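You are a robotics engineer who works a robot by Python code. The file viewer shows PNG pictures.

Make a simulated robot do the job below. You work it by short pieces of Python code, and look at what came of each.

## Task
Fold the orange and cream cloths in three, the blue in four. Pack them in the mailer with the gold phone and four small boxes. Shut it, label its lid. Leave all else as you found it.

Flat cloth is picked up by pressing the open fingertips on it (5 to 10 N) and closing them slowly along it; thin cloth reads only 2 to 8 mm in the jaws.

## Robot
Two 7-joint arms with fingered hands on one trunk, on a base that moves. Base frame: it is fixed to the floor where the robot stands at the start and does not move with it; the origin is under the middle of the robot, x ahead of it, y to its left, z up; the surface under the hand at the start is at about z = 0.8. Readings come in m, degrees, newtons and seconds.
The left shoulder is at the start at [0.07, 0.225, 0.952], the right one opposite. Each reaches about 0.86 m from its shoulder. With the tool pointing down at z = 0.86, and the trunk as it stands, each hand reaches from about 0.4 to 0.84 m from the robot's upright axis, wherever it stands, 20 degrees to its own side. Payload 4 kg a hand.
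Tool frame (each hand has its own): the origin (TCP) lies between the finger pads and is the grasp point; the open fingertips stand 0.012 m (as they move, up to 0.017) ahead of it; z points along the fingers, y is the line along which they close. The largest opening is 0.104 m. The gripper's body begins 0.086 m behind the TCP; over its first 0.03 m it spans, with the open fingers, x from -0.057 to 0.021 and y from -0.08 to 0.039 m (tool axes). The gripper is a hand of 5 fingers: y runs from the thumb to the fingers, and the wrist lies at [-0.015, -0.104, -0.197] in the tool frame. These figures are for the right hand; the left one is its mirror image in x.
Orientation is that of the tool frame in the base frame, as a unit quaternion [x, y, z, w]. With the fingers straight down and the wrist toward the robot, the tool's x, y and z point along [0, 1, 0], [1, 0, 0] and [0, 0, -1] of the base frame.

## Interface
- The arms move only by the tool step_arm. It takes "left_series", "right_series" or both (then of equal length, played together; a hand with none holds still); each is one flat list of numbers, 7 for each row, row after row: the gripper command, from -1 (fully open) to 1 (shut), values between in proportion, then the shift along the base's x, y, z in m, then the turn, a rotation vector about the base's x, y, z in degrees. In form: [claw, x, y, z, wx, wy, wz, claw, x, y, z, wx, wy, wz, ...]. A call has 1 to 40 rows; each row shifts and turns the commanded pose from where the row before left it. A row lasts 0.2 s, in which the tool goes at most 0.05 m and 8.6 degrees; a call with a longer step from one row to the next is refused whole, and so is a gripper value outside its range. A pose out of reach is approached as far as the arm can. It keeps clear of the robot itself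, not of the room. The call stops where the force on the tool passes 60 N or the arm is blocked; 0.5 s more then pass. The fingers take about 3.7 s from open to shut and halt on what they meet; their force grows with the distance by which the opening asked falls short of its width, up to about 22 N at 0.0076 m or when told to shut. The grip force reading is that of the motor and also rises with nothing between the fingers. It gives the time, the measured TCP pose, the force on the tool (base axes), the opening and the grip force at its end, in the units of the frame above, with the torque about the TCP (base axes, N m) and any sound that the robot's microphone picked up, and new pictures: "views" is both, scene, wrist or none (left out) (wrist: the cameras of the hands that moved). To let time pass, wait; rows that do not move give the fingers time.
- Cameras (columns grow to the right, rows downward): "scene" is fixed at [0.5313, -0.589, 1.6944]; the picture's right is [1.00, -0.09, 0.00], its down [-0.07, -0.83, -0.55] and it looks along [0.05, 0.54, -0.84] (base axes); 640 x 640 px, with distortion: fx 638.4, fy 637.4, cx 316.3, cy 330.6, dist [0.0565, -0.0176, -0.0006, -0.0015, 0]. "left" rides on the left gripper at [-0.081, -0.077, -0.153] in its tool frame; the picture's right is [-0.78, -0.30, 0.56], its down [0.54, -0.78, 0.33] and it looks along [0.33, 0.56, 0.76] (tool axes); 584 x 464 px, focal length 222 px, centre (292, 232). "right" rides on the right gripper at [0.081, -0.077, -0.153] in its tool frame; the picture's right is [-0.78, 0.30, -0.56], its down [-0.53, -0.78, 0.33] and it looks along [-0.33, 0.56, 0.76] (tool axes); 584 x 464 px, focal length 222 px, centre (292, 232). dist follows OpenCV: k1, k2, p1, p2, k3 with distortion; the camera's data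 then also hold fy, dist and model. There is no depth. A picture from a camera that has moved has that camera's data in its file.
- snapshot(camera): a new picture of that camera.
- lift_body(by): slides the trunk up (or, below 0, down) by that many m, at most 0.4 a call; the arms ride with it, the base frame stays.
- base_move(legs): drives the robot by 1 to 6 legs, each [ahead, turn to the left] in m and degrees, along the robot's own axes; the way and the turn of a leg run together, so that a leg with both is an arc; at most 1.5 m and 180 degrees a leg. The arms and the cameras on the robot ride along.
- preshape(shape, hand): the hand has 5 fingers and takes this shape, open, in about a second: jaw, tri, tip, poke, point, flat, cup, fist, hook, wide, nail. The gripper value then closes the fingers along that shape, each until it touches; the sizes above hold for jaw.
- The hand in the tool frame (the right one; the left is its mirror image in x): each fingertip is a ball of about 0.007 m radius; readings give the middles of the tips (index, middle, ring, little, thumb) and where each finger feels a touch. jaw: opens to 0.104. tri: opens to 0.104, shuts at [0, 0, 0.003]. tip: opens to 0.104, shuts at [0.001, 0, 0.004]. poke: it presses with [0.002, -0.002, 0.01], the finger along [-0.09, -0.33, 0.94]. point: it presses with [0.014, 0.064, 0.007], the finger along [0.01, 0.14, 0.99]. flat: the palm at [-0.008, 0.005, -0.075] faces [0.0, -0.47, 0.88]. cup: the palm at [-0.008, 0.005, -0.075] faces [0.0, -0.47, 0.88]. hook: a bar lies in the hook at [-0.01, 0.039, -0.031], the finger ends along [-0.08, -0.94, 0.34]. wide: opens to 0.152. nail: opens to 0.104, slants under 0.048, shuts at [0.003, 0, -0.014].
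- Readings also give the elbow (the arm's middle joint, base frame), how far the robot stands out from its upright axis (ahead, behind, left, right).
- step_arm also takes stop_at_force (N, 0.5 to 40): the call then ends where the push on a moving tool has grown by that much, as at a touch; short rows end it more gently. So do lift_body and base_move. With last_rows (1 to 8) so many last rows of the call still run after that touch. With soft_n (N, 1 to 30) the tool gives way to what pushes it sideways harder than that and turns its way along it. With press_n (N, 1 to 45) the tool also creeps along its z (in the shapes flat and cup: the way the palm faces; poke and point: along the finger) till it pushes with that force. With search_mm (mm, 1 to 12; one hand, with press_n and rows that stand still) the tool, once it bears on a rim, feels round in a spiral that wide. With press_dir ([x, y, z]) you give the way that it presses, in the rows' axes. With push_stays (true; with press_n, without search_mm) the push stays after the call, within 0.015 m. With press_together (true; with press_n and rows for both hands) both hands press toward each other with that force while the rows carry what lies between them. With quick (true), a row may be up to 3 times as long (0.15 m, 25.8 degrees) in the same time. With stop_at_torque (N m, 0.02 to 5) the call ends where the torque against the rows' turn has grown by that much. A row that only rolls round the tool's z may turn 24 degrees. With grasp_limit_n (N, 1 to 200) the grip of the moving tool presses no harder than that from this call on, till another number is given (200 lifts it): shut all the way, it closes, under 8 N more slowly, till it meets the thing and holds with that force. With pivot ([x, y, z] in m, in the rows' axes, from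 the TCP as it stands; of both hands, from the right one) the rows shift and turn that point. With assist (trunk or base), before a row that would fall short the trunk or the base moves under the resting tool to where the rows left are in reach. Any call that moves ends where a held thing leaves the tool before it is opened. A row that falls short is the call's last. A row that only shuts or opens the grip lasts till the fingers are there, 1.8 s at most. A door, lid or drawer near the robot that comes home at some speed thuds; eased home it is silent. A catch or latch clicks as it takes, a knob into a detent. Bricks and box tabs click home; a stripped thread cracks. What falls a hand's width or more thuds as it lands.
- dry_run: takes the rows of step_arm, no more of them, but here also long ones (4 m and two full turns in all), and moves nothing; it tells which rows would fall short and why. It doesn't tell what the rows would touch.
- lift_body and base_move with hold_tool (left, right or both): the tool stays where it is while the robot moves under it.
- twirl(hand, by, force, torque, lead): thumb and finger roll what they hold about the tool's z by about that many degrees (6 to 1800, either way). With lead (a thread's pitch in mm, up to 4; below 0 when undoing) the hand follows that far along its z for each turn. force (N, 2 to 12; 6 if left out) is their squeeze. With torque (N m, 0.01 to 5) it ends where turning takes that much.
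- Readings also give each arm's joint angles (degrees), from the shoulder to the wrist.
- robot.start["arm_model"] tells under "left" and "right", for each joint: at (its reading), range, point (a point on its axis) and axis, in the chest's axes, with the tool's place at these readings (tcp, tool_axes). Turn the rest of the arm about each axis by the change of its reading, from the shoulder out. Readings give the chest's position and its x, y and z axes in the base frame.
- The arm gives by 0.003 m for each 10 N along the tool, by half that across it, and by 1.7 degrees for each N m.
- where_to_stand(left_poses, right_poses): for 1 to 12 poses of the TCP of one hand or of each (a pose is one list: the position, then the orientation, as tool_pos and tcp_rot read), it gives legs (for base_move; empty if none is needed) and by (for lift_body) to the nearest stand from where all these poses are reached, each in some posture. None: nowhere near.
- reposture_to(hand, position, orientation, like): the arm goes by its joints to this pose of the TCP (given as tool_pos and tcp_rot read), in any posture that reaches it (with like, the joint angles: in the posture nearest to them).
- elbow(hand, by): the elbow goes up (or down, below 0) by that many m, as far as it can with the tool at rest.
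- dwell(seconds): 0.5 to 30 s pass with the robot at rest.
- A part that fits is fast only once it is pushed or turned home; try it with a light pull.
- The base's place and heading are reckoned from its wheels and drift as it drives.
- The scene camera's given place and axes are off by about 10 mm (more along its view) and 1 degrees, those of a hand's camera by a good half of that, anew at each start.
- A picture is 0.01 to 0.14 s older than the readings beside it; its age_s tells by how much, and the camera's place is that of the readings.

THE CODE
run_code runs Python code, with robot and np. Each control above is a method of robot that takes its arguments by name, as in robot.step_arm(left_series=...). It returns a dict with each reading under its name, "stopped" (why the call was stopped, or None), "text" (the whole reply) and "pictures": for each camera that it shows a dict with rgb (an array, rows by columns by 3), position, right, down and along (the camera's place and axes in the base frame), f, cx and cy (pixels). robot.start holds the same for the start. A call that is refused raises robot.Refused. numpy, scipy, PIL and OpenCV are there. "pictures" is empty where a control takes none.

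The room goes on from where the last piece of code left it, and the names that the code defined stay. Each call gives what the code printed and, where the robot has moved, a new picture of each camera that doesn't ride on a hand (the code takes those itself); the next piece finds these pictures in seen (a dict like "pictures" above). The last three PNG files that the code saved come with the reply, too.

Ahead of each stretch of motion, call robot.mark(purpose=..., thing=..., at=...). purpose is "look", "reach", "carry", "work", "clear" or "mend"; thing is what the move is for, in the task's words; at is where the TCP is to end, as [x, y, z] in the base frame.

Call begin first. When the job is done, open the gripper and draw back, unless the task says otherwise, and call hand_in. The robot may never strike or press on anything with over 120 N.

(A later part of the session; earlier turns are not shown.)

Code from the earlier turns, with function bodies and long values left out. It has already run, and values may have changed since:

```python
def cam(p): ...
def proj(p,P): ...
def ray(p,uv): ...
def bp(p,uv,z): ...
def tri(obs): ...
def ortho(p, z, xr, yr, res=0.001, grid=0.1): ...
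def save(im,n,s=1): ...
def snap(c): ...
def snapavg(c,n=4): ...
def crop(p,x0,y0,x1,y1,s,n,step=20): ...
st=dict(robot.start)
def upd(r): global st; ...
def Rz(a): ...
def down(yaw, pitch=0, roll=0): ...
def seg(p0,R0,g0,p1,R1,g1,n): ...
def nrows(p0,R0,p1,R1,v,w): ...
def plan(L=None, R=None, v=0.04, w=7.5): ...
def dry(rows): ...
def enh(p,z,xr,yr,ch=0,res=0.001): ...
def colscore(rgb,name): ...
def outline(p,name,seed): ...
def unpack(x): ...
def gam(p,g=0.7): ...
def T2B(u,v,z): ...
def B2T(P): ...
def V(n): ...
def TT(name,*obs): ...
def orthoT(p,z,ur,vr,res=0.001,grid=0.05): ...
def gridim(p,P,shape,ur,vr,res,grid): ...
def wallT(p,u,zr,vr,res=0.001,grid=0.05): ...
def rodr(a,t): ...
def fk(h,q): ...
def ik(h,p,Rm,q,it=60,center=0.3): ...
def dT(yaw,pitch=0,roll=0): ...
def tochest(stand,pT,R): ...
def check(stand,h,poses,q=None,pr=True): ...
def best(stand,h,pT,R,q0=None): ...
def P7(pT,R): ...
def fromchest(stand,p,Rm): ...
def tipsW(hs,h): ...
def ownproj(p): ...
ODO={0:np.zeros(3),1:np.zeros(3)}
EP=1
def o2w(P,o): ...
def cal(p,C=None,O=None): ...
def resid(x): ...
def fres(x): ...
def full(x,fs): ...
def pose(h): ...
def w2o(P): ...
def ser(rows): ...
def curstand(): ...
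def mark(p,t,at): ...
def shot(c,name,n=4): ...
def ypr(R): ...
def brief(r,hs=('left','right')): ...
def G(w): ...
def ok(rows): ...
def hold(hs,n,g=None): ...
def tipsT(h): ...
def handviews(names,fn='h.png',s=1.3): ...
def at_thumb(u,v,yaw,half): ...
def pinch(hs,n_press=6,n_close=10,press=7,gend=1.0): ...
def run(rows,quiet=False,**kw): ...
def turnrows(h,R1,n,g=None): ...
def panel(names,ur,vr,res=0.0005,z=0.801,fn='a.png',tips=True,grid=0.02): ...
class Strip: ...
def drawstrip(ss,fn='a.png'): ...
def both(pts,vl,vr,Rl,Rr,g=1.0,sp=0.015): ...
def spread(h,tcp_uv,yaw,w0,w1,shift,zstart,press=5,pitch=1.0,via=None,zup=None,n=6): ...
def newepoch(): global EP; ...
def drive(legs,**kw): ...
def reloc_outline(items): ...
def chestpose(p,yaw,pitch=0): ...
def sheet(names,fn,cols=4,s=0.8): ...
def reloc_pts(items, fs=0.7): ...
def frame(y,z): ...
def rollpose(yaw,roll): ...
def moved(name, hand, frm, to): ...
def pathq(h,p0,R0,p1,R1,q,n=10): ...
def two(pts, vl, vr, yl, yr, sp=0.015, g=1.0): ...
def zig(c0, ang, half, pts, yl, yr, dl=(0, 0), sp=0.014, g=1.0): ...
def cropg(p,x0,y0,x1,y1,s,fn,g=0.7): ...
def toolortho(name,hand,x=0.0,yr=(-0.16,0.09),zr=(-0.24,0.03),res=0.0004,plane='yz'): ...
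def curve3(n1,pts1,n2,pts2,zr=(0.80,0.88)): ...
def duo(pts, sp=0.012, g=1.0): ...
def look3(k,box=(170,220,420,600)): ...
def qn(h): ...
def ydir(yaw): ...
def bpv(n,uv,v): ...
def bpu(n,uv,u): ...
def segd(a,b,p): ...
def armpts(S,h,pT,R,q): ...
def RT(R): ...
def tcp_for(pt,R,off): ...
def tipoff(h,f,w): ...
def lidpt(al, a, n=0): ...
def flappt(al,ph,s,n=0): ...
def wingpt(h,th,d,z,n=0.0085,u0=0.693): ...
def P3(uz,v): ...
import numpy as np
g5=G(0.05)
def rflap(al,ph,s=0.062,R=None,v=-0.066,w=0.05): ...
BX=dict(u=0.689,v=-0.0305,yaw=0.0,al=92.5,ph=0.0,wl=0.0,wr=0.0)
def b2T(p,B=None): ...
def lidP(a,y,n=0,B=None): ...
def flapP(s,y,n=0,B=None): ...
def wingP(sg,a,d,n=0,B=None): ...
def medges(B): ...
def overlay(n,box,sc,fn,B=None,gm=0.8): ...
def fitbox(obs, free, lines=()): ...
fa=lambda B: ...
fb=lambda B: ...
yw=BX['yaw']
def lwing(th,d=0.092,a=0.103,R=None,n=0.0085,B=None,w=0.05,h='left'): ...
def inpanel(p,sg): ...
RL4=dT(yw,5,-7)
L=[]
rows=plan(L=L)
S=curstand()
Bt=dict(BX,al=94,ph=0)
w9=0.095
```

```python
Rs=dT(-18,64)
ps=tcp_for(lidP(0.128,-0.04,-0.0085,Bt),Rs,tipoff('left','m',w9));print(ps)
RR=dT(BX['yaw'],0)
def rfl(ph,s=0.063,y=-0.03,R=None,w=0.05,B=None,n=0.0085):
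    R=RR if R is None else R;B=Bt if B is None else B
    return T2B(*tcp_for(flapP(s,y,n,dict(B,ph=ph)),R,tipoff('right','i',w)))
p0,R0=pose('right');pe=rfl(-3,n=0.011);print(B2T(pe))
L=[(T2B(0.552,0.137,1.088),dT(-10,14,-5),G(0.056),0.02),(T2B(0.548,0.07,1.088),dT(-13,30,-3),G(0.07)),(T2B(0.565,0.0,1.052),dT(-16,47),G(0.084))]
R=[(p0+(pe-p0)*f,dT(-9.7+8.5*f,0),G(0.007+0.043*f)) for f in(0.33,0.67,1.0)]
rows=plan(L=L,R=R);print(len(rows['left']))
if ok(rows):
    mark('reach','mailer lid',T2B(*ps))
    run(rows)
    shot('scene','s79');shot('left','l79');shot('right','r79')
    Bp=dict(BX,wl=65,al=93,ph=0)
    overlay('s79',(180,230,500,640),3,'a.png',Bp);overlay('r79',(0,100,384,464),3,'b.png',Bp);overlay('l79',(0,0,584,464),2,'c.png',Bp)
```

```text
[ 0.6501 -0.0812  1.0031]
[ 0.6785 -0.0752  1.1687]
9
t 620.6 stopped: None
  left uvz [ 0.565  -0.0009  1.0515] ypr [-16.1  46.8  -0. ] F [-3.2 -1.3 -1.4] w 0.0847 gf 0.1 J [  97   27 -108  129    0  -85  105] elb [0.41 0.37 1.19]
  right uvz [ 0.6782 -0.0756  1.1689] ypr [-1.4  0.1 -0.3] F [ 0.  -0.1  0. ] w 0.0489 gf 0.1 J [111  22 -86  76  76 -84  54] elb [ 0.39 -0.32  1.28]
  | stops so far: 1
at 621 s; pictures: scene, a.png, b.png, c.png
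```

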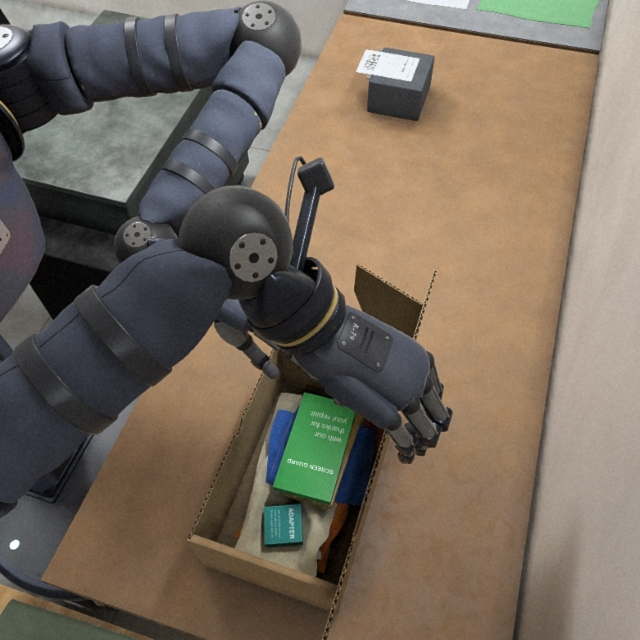

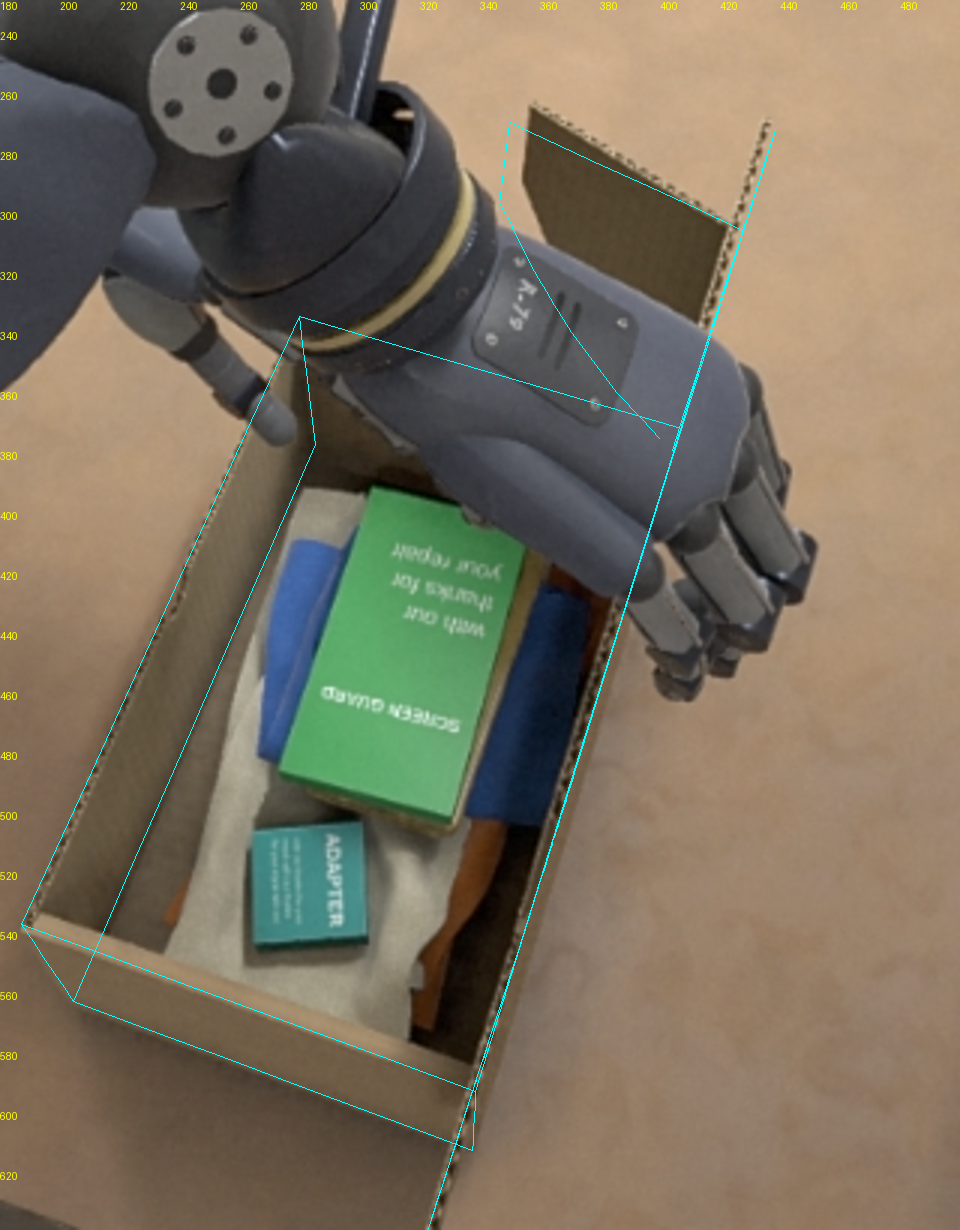

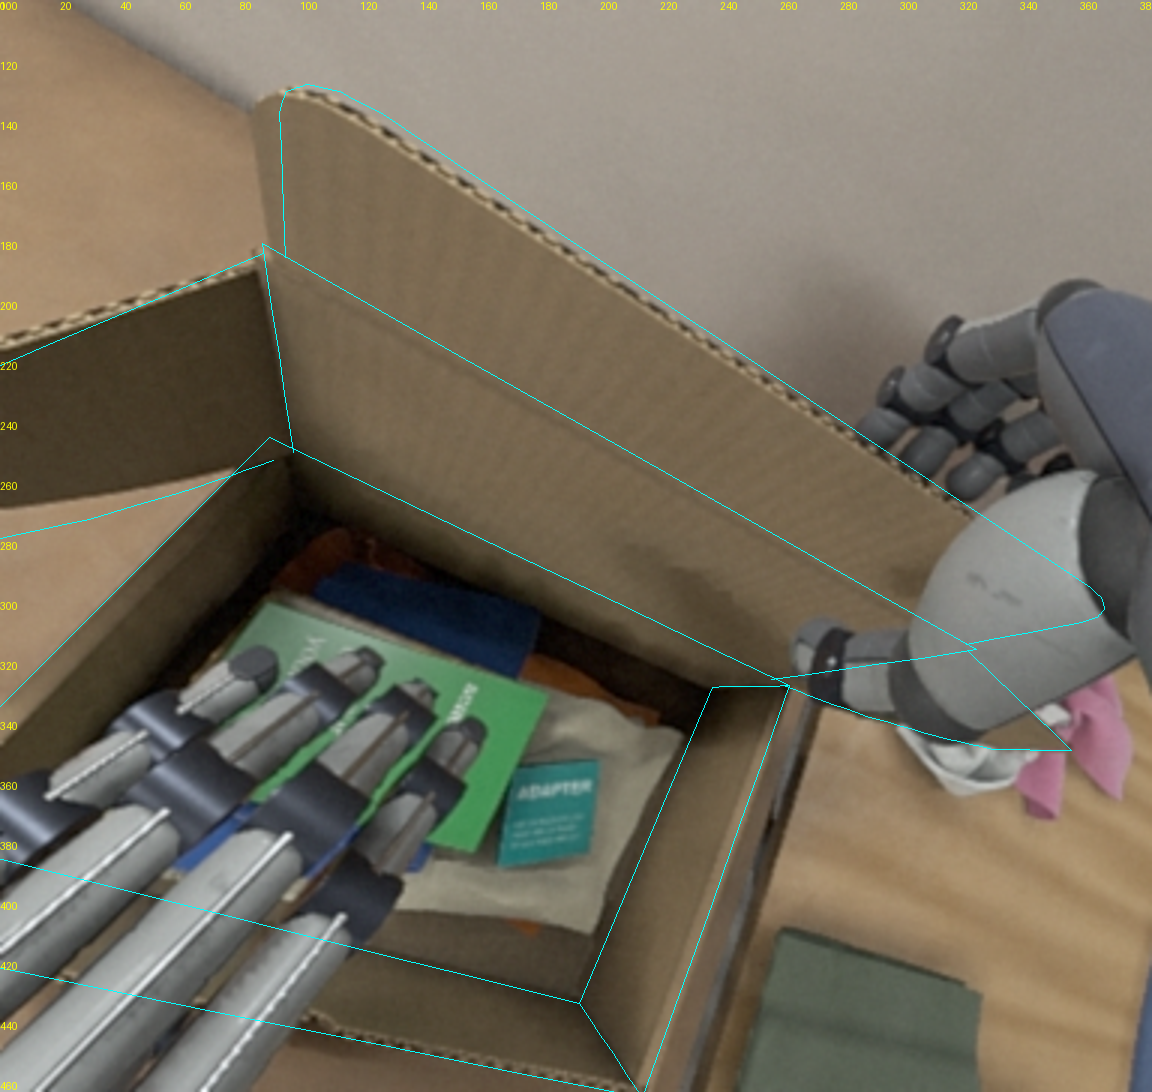

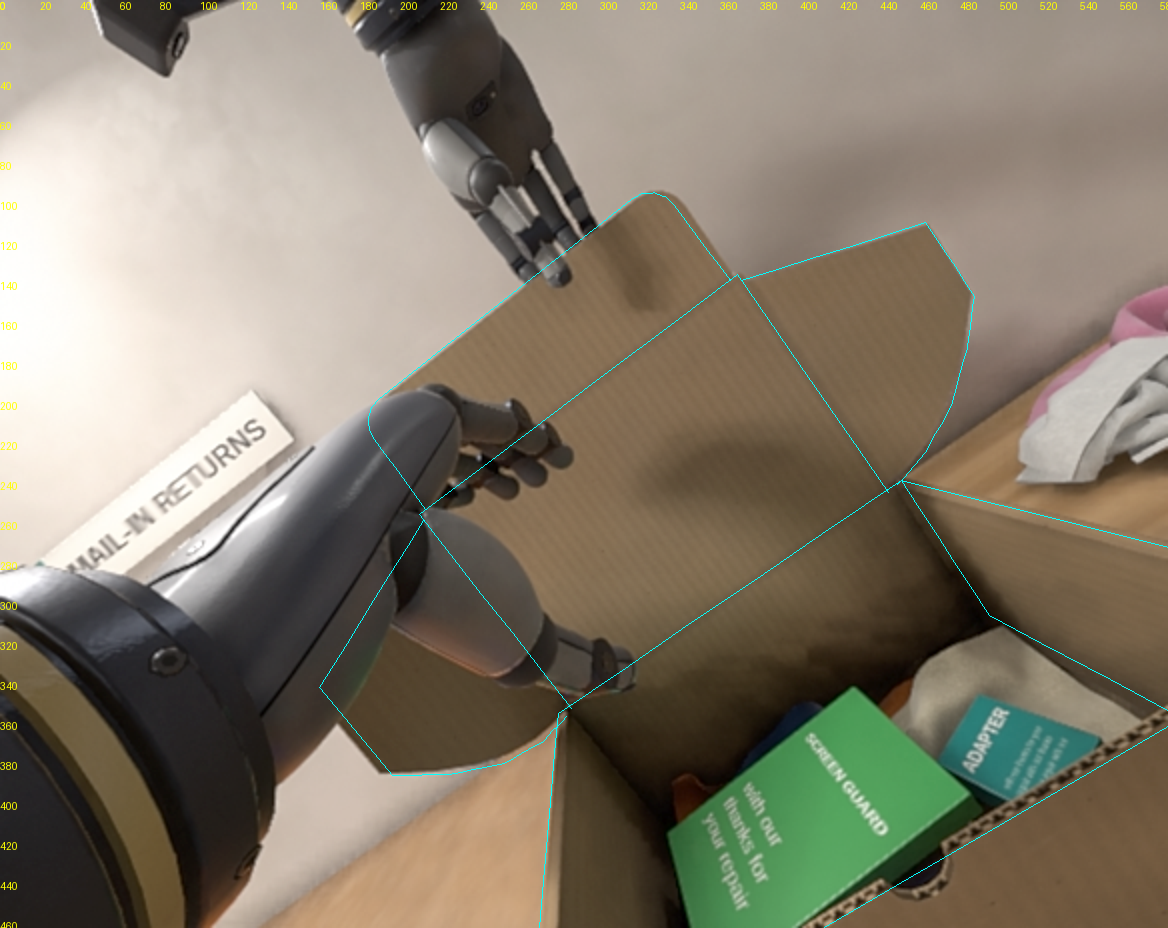

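```python
BX.update(al=92.5,ph=0,wl=59,wr=0)
Bt=dict(BX,al=94)
L=[(T2B(*(ps+[-0.035,0.02,0.008])),dT(-18,60),G(0.092)),(T2B(*(ps+[-0.008,0.002,0])),Rs,G(w9),0.018),(T2B(*ps),Rs,G(w9),0.01)]
R=[(None,None,g5)]*3
Bs=dict(Bt,al=93)
for ph in(8,18,28,38,48):
    L.append((T2B(*ps),Rs,G(w9)));R.append((rfl(ph,B=Bs),RR,g5,0.014))
rows=plan(L=L,R=R);print(len(rows['left']))
if ok(rows):
    mark('work','mailer front flap',R[-1][0])
    run(rows)
    shot('scene','s80');shot('left','l80');shot('right','r80')
    Bp=dict(Bs,ph=48)
    overlay('s80',(180,230,500,640),3,'a.png',Bp);overlay('r80',(0,100,384,464),3,'b.png',Bp);overlay('l80',(0,0,584,464),2,'c.png',Bp)
```

```text
12
t 623.5 stopped: None
  left uvz [ 0.6463 -0.0823  1.0039] ypr [-17.8  65.   -0. ] F [-12.   -3.1  -4.1] w 0.0949 gf 0.1 J [  84   12 -114   99  -28  -81  117] elb [0.43 0.28 1.12]
  right uvz [ 0.6203 -0.0753  1.16  ] ypr [-1.1  0.4  0.2] F [ 6.  -1.2  2.8] w 0.0515 gf 0.0 J [111  28 -85  92  76 -88  64] elb [ 0.38 -0.36  1.27]
  | left_touch: [-, -, [0.0309, 0.0551, 0.0078], -, -]
  | right_touch: [[0.0057, 0.028, 0.0073], [-0.0104, 0.0291, 0.0069], [-0.027, 0.027, 0.0031], -, -]
  | stops so far: 1
at 625 s; pictures: scene, a.png, b.png, c.png
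```

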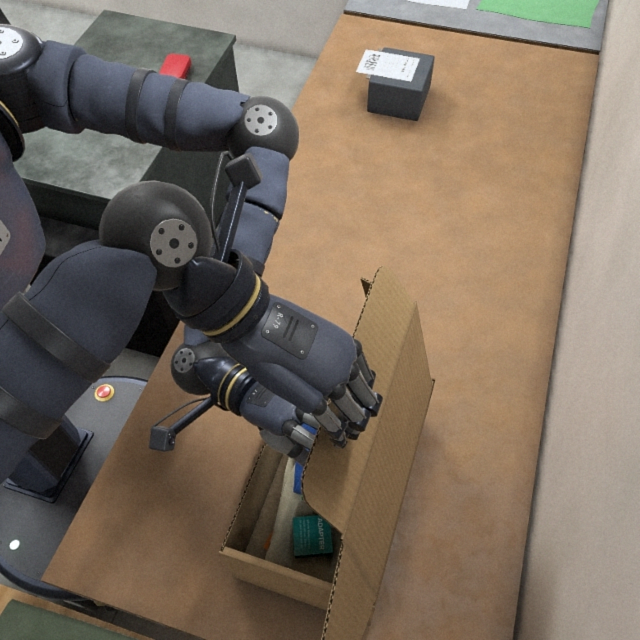

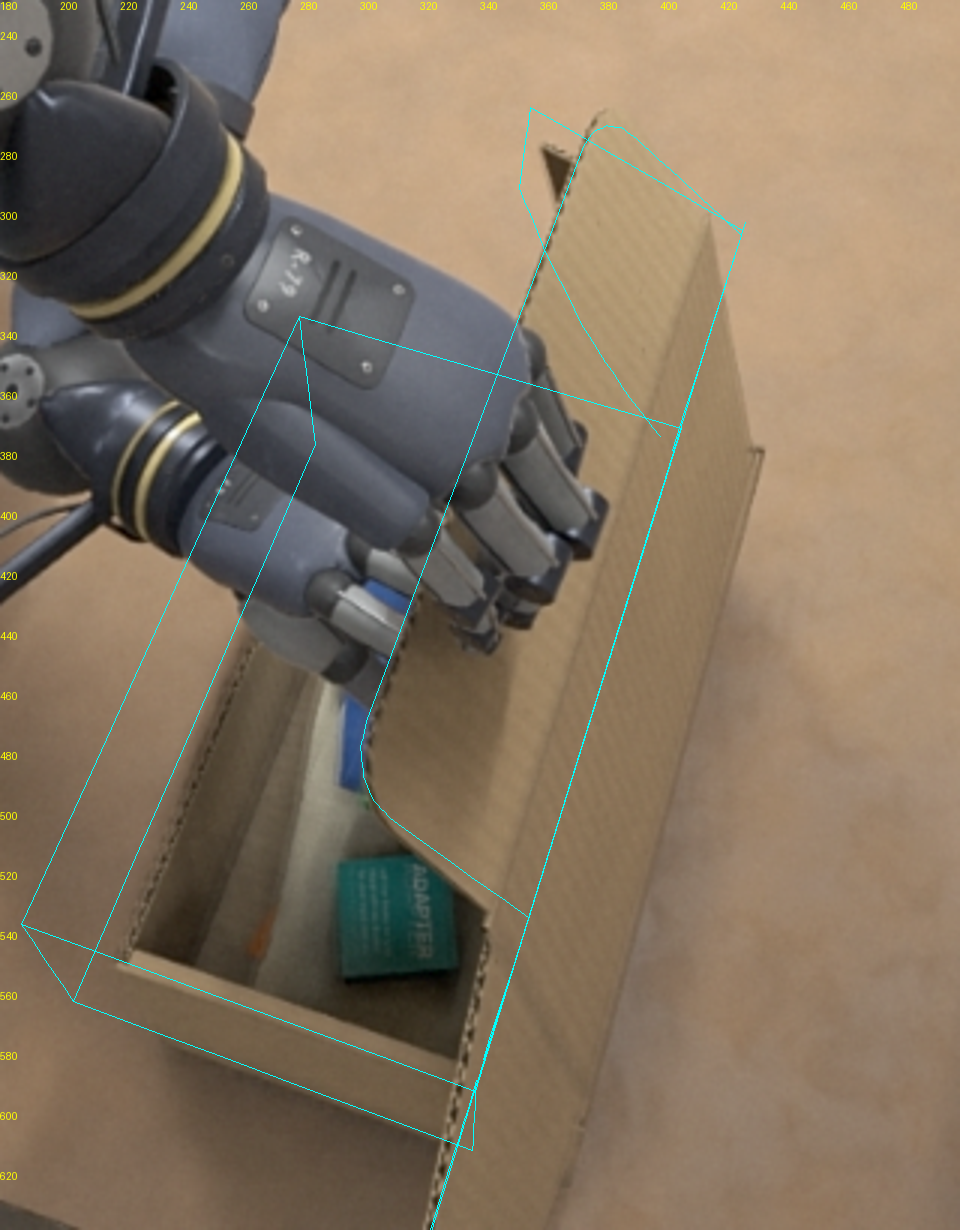

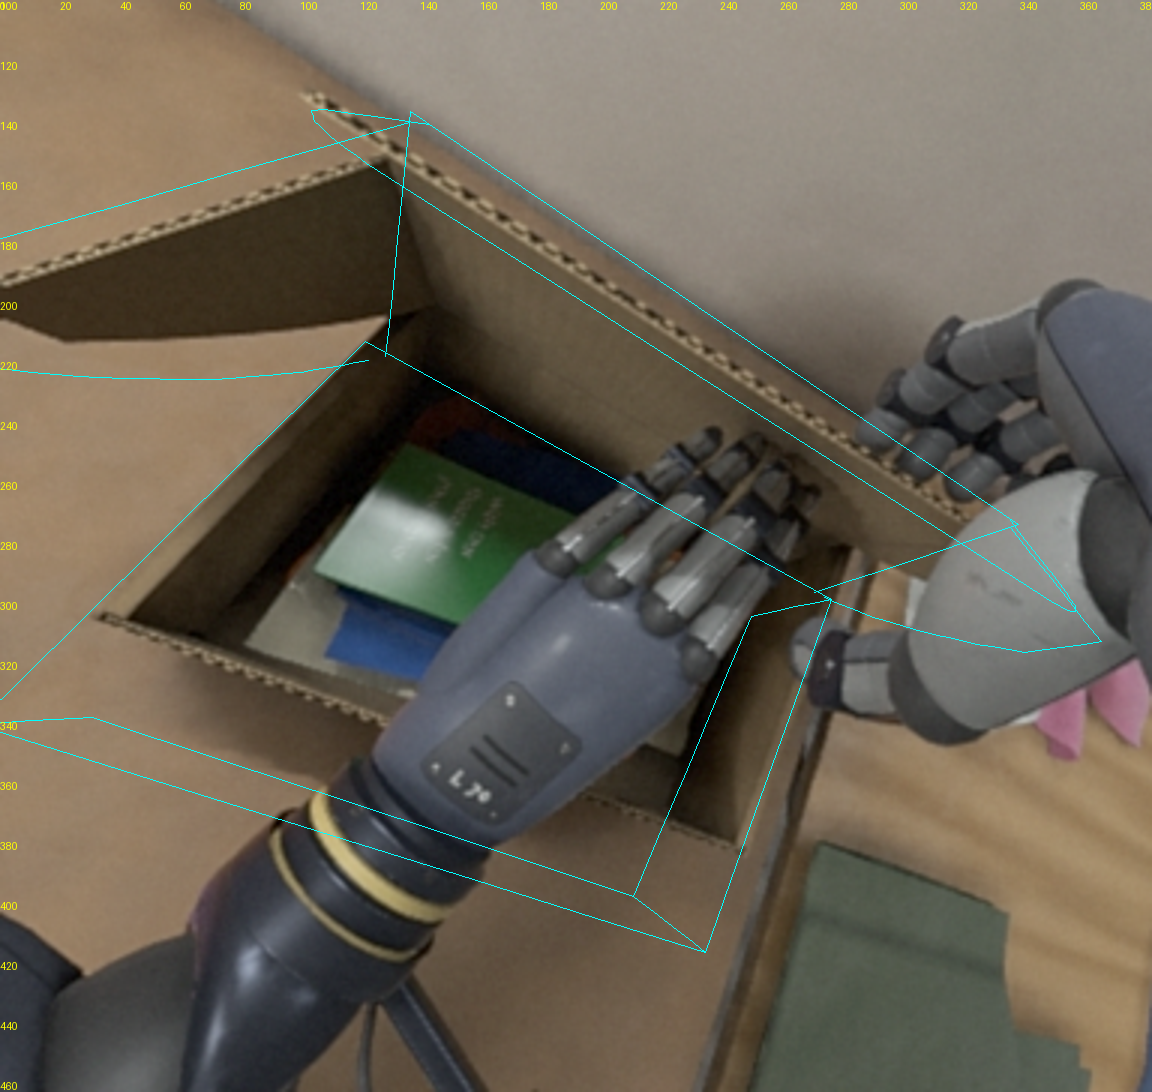

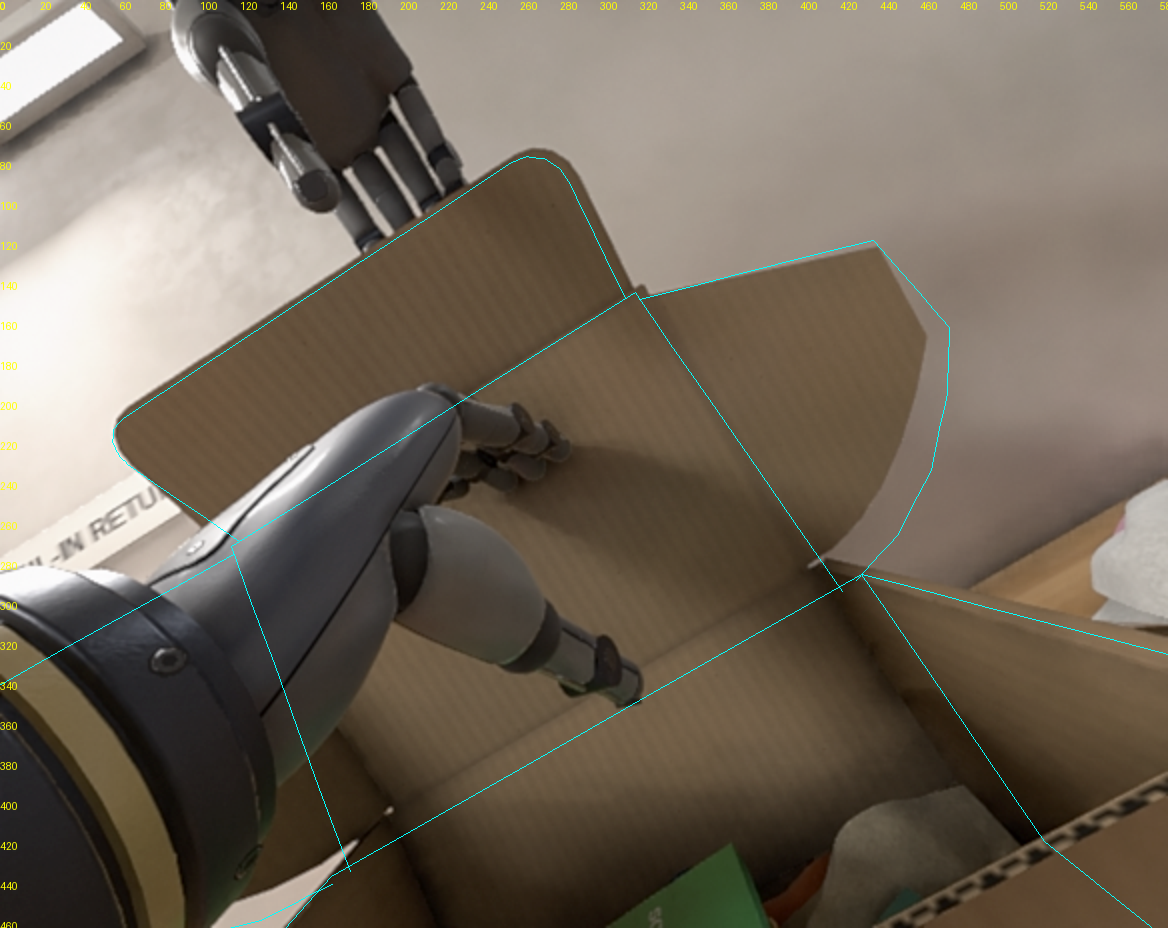

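```python
BX.update(u=0.72,al=78,ph=22)
fitbox([('s80','FR',(218,552.5)),('s80','FRb',(234,577.5)),('s80','BL',(433,378.5)),('s80','wLt',(357.5,276.5)),('s80','fR',(341,533)),('s80','fL',(413.5,301)),
 ('r80','FL',(31,303)),('r80','FR',(243,380.5)),('r80','wLb',(21,211.5)),('r80','BR',(285,280)),('l80','wRt',(433.5,119.5)),('l80','wRb',(459,164.5)),('l80','cR',(316.5,139))],['u','v','yaw','al','ph','wl','wr'],
 [('r80',fa,fb,(140,157)),('r80',fa,fb,(260,232.5)),('l80',fa,fb,(100,175)),('l80',fa,fb,(240,83.5))])
overlay('s80',(180,230,500,640),3,'a.png');overlay('r80',(0,100,384,464),3,'b.png');overlay('l80',(0,0,584,464),2,'c.png')
def inlid(p):
    o=lidP(0,0,0);M=np.c_[lidP(1,0,0)-o,lidP(0,1,0)-o,lidP(0,0,1)-o];return np.linalg.solve(M,p-o)
def inflap(p):
    o=flapP(0,0,0);M=np.c_[flapP(1,0,0)-o,flapP(0,1,0)-o,flapP(0,0,1)-o];return np.linalg.solve(M,p-o)
print(np.array([inlid(t) for t in tipsT('left')]).round(4));print(np.array([inflap(t) for t in tipsT('right')]).round(4))
for h in('left','right'): print(h,B2T(Rz(np.degrees(ODO[EP][2])).apply(st[h+'_ft_force'])).round(1))
```

```text
{'u': 0.7209, 'v': -0.0403, 'yaw': -0.6677, 'al': 75.2792, 'ph': 15.0382, 'wl': 53.4092, 'wr': -3.1187} res [ 1.1 -1.  -1.4 -1.8  2.2  2.3  4.6  1.4 -0.1 -0.1 -1.7  6.6 -1.   2.5  4.5  3.9 -0.5  0.6 -1.6  0.1  0.8  6.2  0.2  9.1  3.7  4.2  0.3 -1.2 -1.4 -1.9]
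[[ 0.1384 -0.0569 -0.0163]
 [ 0.1368 -0.0404 -0.0115]
 [ 0.1358 -0.0232 -0.01  ]
 [ 0.1474 -0.0041 -0.018 ]
 [ 0.0533 -0.0366 -0.0839]]
[[ 0.0614 -0.0304  0.0112]
 [ 0.0602 -0.0471  0.0107]
 [ 0.0659 -0.0637  0.0121]
 [ 0.0737 -0.0778  0.0199]
 [ 0.0939 -0.0359 -0.046 ]]
left [-12.1  -2.7  -4.1]
right [ 5.9 -1.4  2.8]
at 625 s; pictures: a.png, b.png, c.png
```

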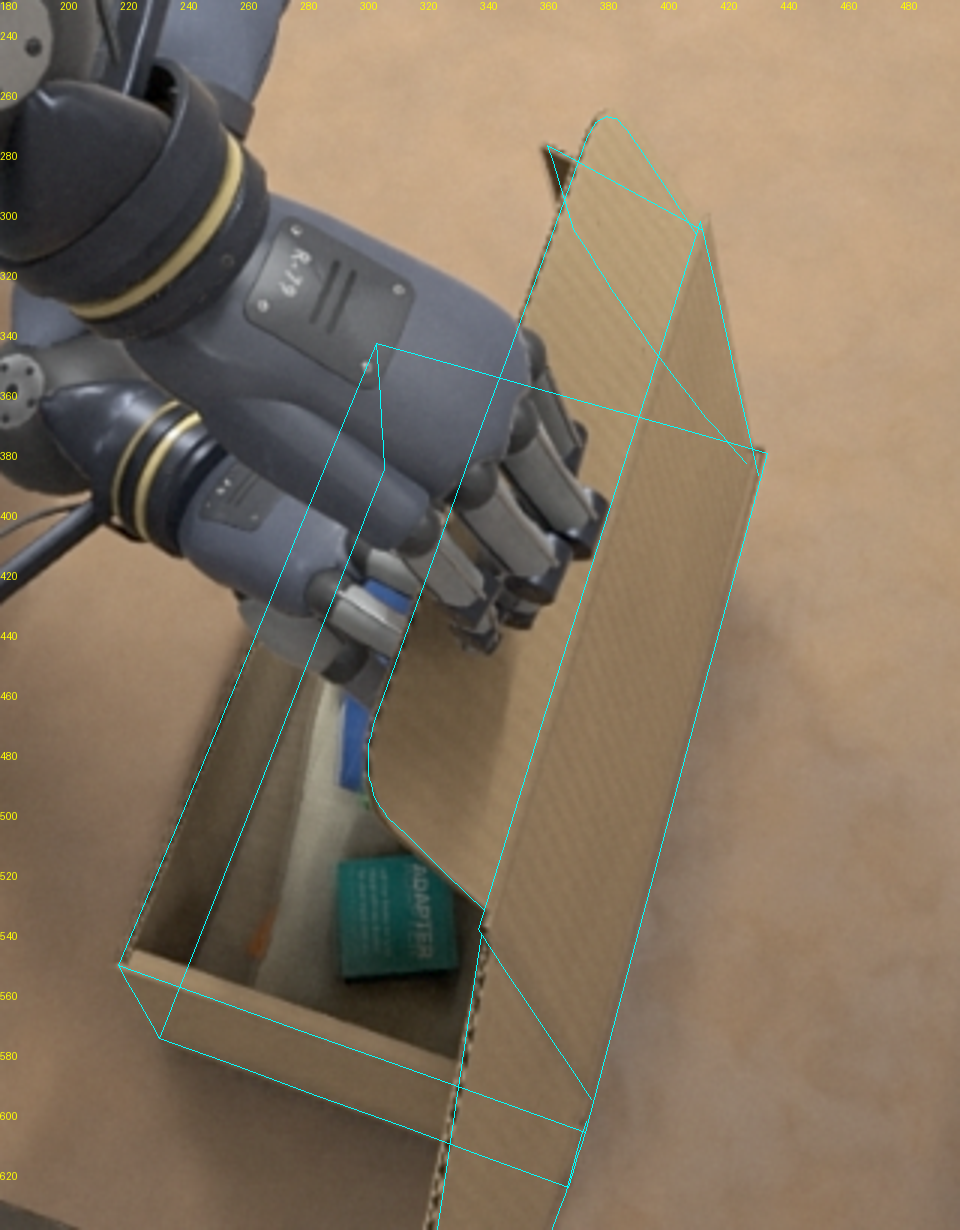

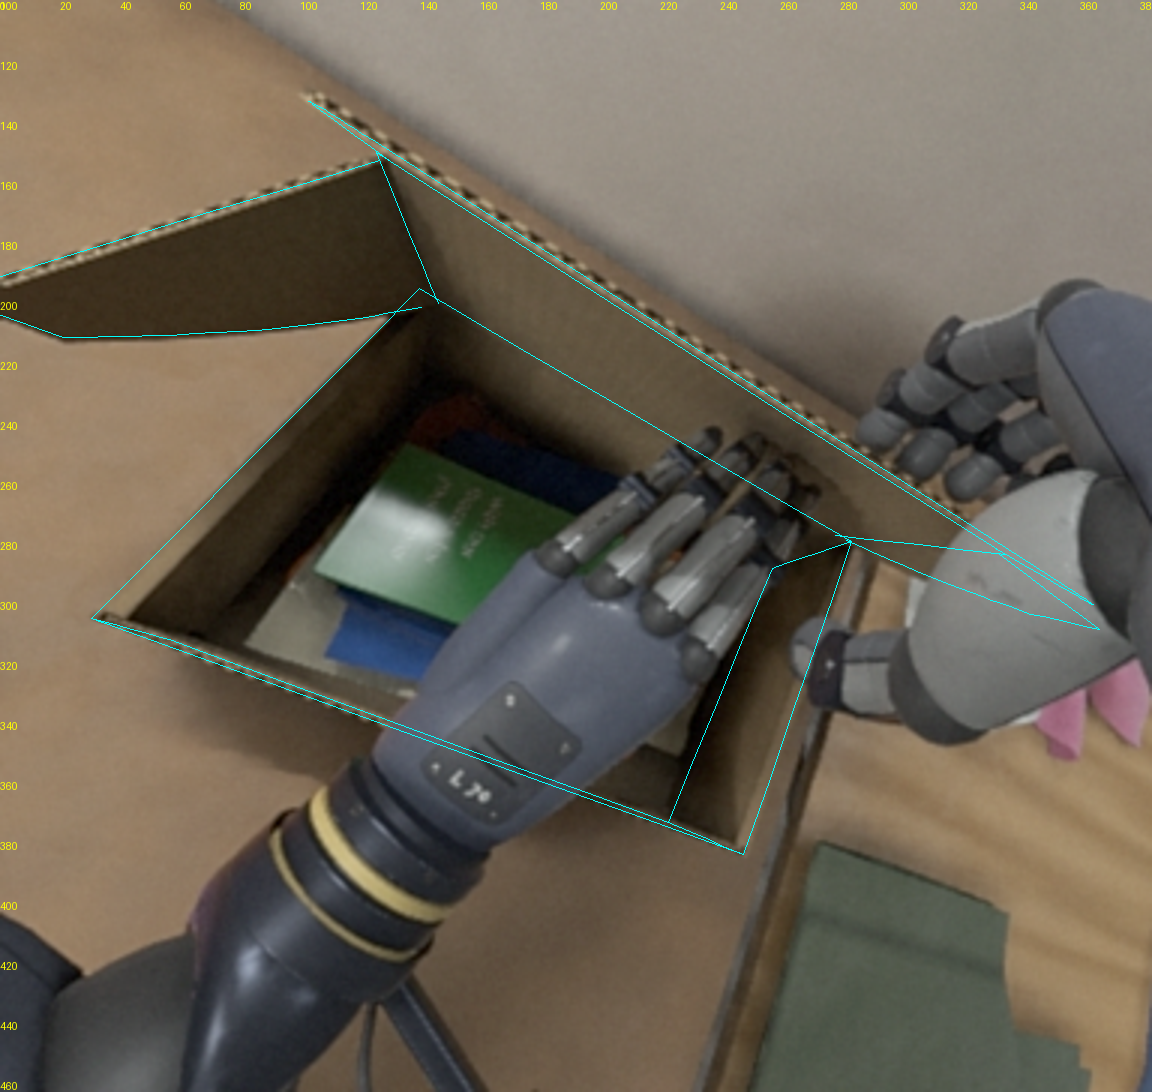

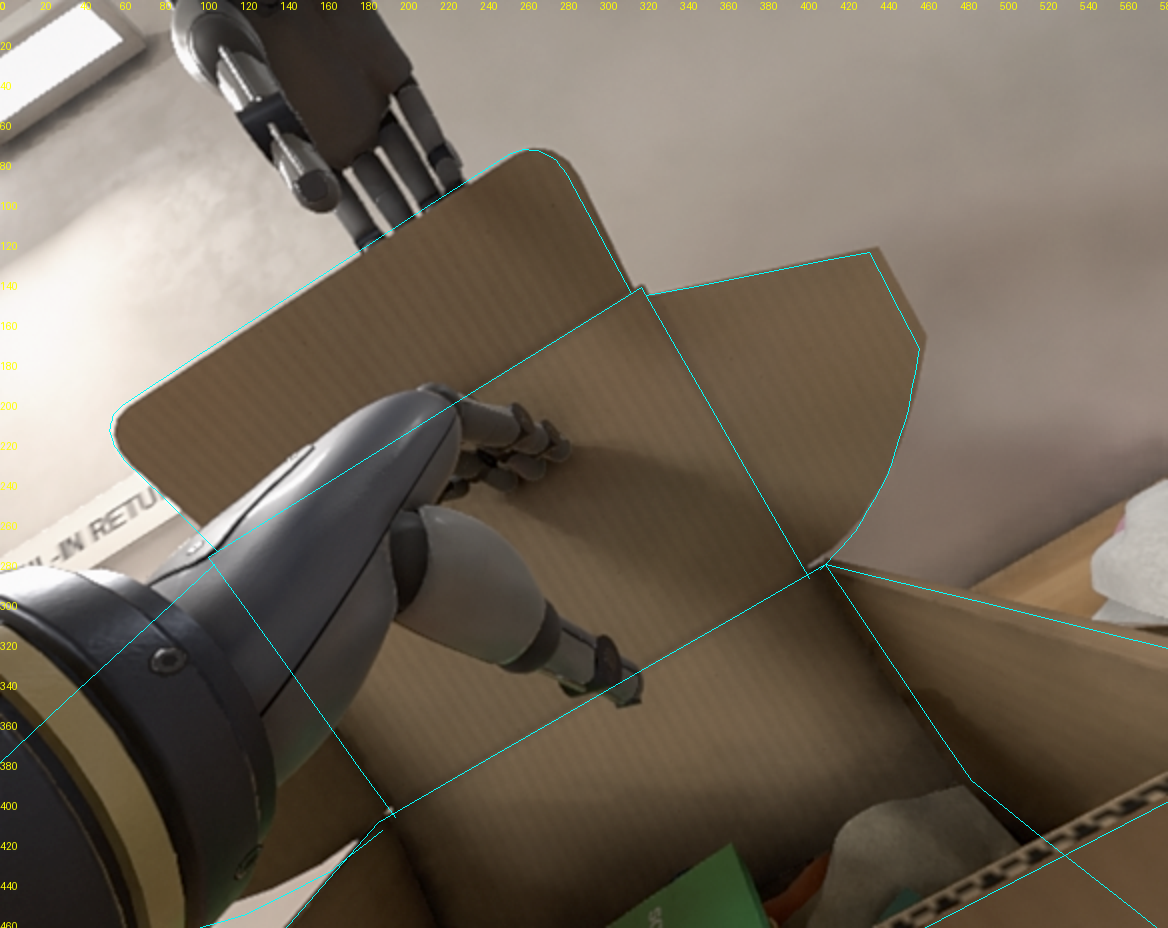

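```python
Bs=dict(BX)
R=[]
for ph in(23,31,39,47,56,65): R.append((rfl(ph,s=0.0612-0.00018*(ph-15),y=-0.0304,B=Bs,n=0.0100),RR,g5,0.014))
print(B2T(pose('right')[0]),[B2T(r_[0]).round(4) for r_ in R])
rows=plan(R=R);print(len(rows['right']))
if ok(rows):
    mark('work','mailer front flap',R[-1][0])
    run(rows)
    print(st['left_ft_force'])
    shot('scene','s81');shot('left','l81');shot('right','r81')
    Bp=dict(Bs,ph=65)
    overlay('s81',(180,230,500,640),3,'a.png',Bp);overlay('r81',(0,100,384,464),3,'b.png',Bp);overlay('l81',(0,0,584,464),2,'c.png',Bp)
```

```text
[ 0.6203 -0.0753  1.16  ] [array([ 0.6136, -0.0752,  1.1554]), array([ 0.6074, -0.0751,  1.1499]), array([ 0.6023, -0.075 ,  1.1437]), array([ 0.5981, -0.075 ,  1.1371]), array([ 0.5947, -0.0749,  1.1292]), array([ 0.5926, -0.0749,  1.1212])]
6
t 626.7 stopped: None
  right uvz [ 0.5913 -0.0738  1.1229] ypr [-1.   0.1 -0.1] F [2.3 0.1 7.3] w 0.0489 gf 0.0 J [109  32 -86 102  74 -88  71] elb [ 0.37 -0.37  1.26]
  | left_touch: [-, -, [0.0319, 0.0612, 0.0062], -, -]
  | right_touch: [-, [-0.0101, 0.0306, 0.0112], -, -, -]
  | stops so far: 1
[-6.8, -0.3, -6.1]
at 627 s; pictures: scene, a.png, b.png, c.png
```

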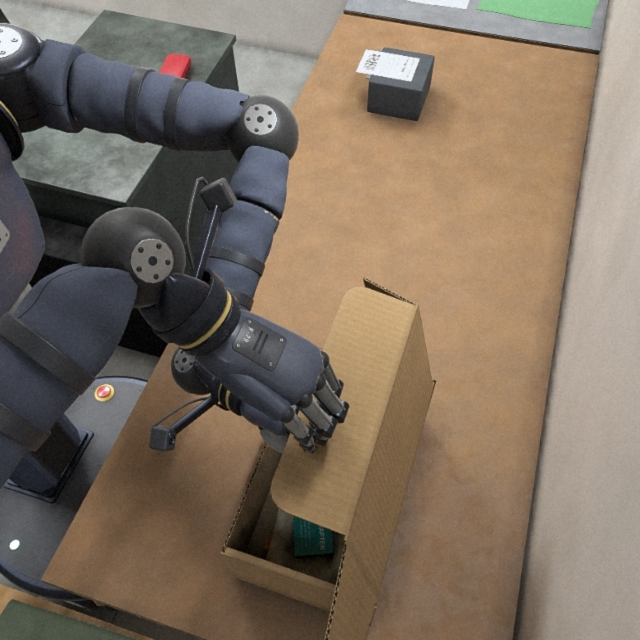

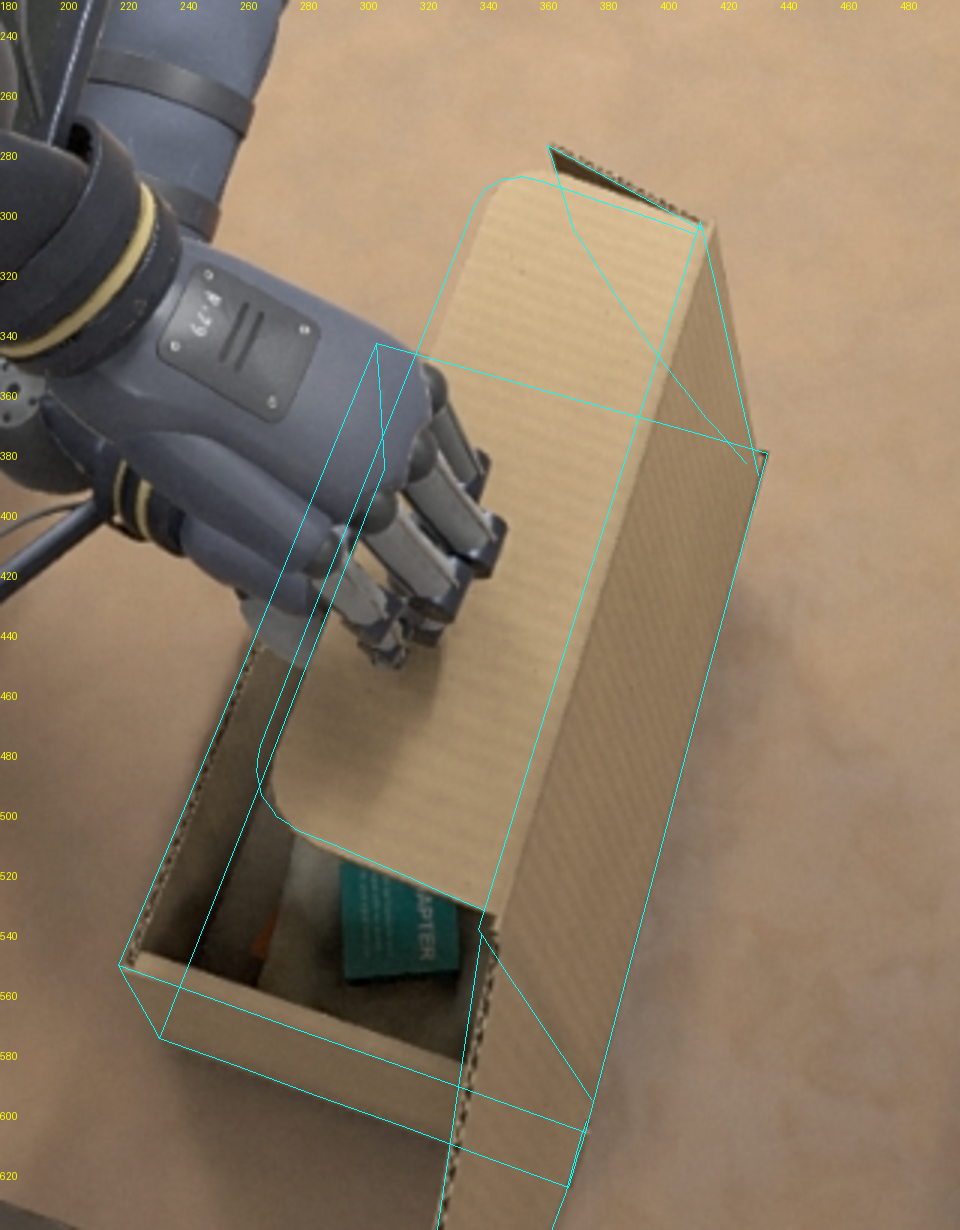

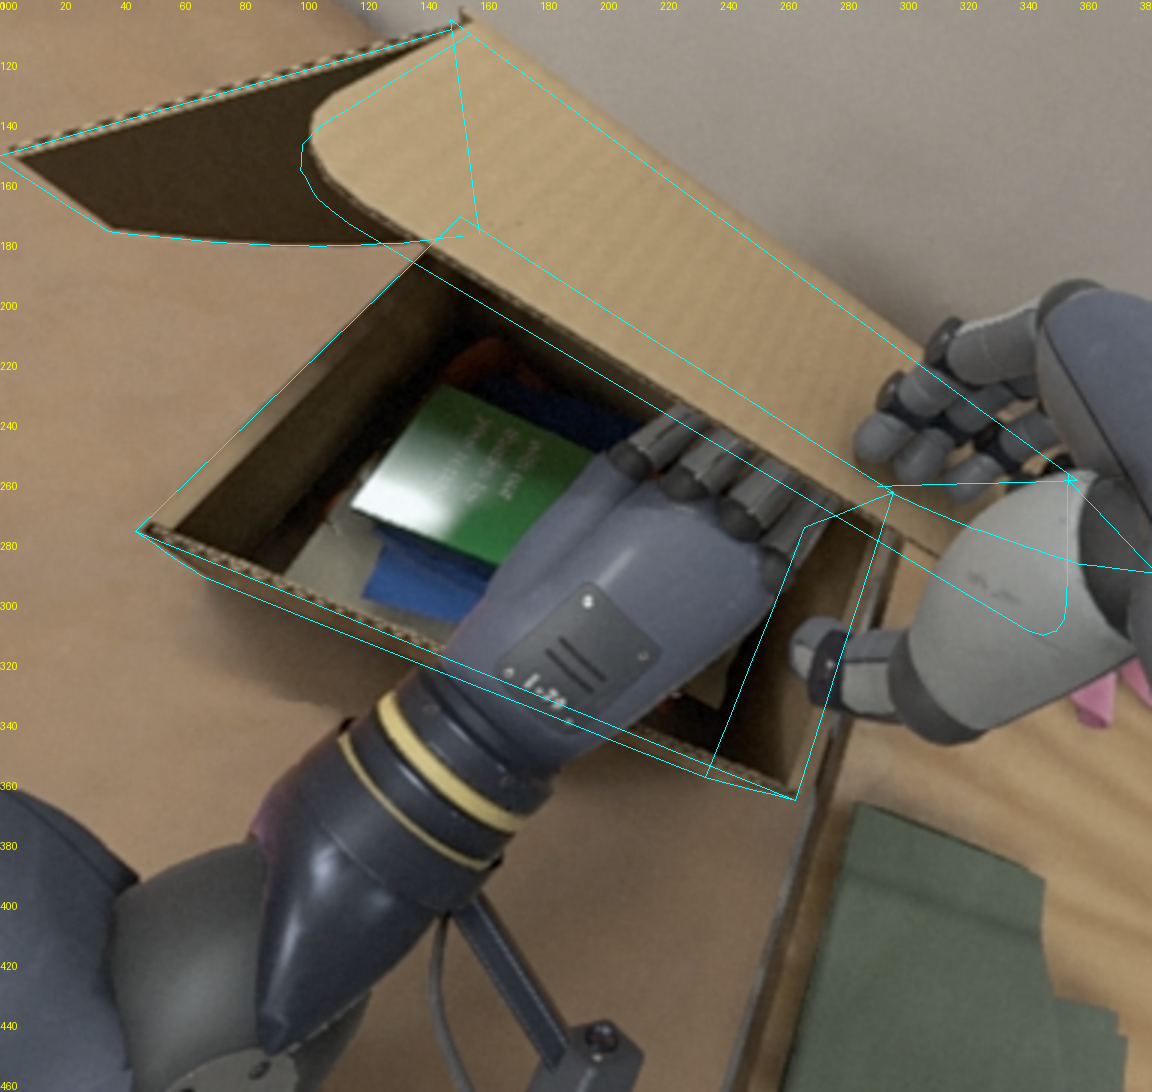

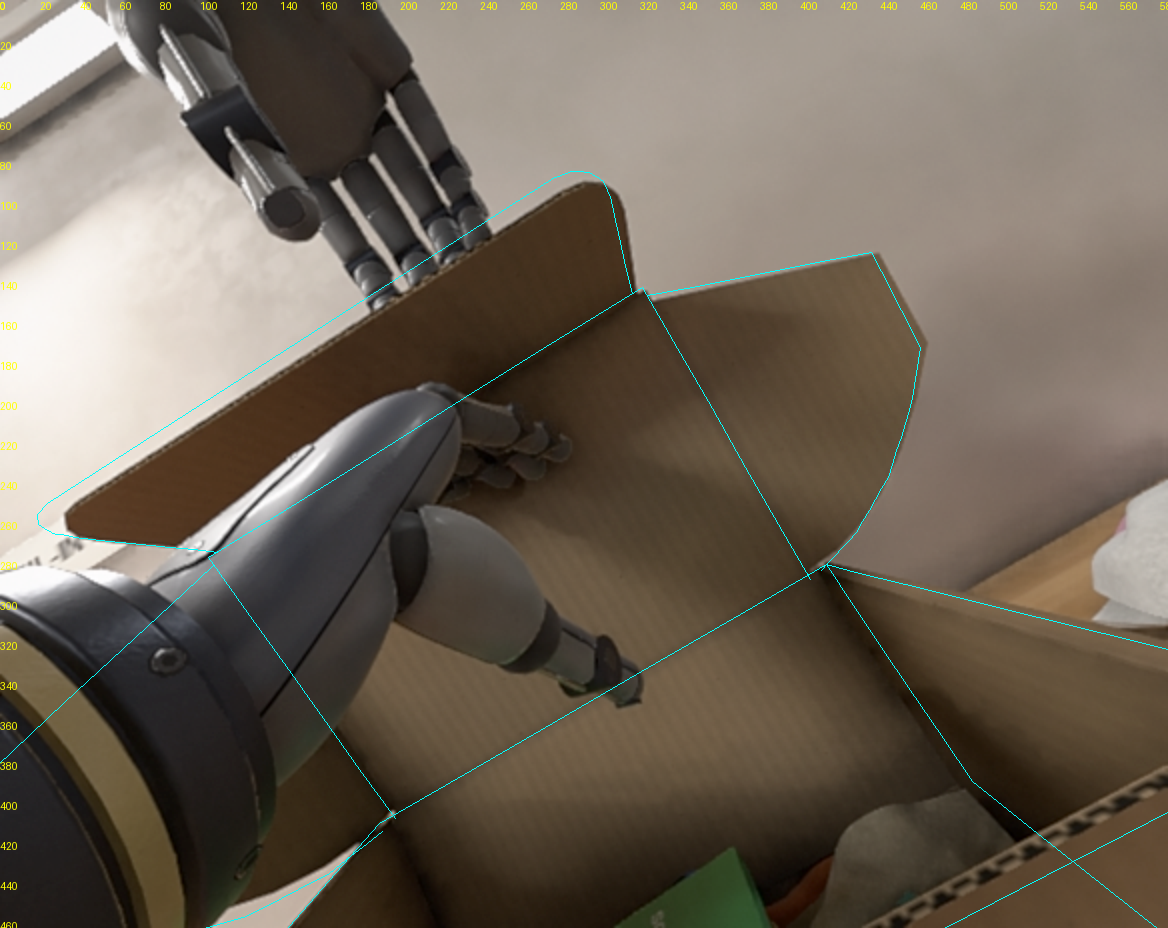

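```python
BX.update(u=0.722,al=75.8,ph=64)
Bs=dict(BX)
print(np.array([inflap(t) for t in tipsT('right')]).round(4));print(np.array([inlid(t) for t in tipsT('left')]).round(4))
Rs2=dT(-25,56)
def lstop(a,y,n,R,B): return T2B(*tcp_for(lidP(a,y,n,B),R,tipoff('left','m',w9)))
pL,RLc=pose('left')
Ls=[(pL,RLc,G(w9)),(lstop(0.124,-0.05,-0.019,dT(-20,62),Bs),dT(-20,62),G(w9)),(lstop(0.104,-0.066,-0.02,dT(-22,59),Bs),dT(-22,59),G(w9)),(lstop(0.090,-0.083,-0.019,dT(-24,57),Bs),dT(-24,57),G(w9)),(lstop(0.085,-0.098,-0.017,Rs2,Bs),Rs2,G(w9))]
Ls+=[Ls[-1]]*2
phs=(72,79,87,95,103,110,116)
R=[(rfl(ph,s=0.0535-0.00012*(ph-64),y=-0.029,B=Bs,n=0.0098),RR,g5,0.03) for ph in phs]
print(B2T(pose('right')[0]),[B2T(r_[0]).round(4) for r_ in R])
rows=plan(L=Ls,R=R);print(len(rows['right']))
```

```text
[[ 0.0588 -0.0292  0.0092]
 [ 0.058  -0.0453  0.0087]
 [ 0.058  -0.0625  0.0141]
 [ 0.0573 -0.0765  0.0252]
 [ 0.1201 -0.0349 -0.0033]]
[[ 0.1359 -0.057  -0.0167]
 [ 0.1343 -0.0405 -0.0119]
 [ 0.1386 -0.0231 -0.0071]
 [ 0.1449 -0.0042 -0.0181]
 [ 0.0511 -0.0365 -0.0845]]
[ 0.5913 -0.0738  1.1229] [array([ 0.5931, -0.0735,  1.1157]), array([ 0.5927, -0.0735,  1.1093]), array([ 0.5932, -0.0735,  1.1022]), array([ 0.5947, -0.0735,  1.0953]), array([ 0.597 , -0.0736,  1.0888]), array([ 0.5997, -0.0736,  1.0836]), array([ 0.6025, -0.0736,  1.0794])]
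7
at 627 s; pictures: none, as the robot has not moved
```

```python
R=[(rfl(ph,s=0.0575-0.00013*(ph-64),y=-0.029,B=Bs,n=0.0092),RR,g5,0.03) for ph in phs]
rows=plan(L=Ls,R=R)
if ok(rows):
    mark('work','mailer front flap',R[-1][0])
    run(rows)
    shot('scene','s82');shot('left','l82');shot('right','r82')
    Bp=dict(Bs,ph=116)
    overlay('s82',(180,230,500,640),3,'a.png',Bp);overlay('r82',(0,60,384,464),3,'b.png',Bp);overlay('l82',(0,0,584,464),2,'c.png',Bp)
```

```text
t 629.2 stopped: None
  left uvz [ 0.6499 -0.1316  0.958 ] ypr [-25.   56.    0.4] F [-2.4 -2.3 -1.5] w 0.0948 gf 0.0 J [  83    6 -115   92  -23  -68  119] elb [0.43 0.25 1.12]
  right uvz [ 0.5994 -0.0736  1.076 ] ypr [-1.4 -0.2  0.1] F [-2.3 -0.5  5.9] w 0.0511 gf 0.0 J [105  32 -90 103  69 -84  73] elb [ 0.38 -0.37  1.24]
  | right_touch: [[0.0096, 0.0338, 0.0126], [-0.0069, 0.0389, 0.0083], -, -, -]
  | stops so far: 1
at 629 s; pictures: scene, a.png, b.png, c.png
```

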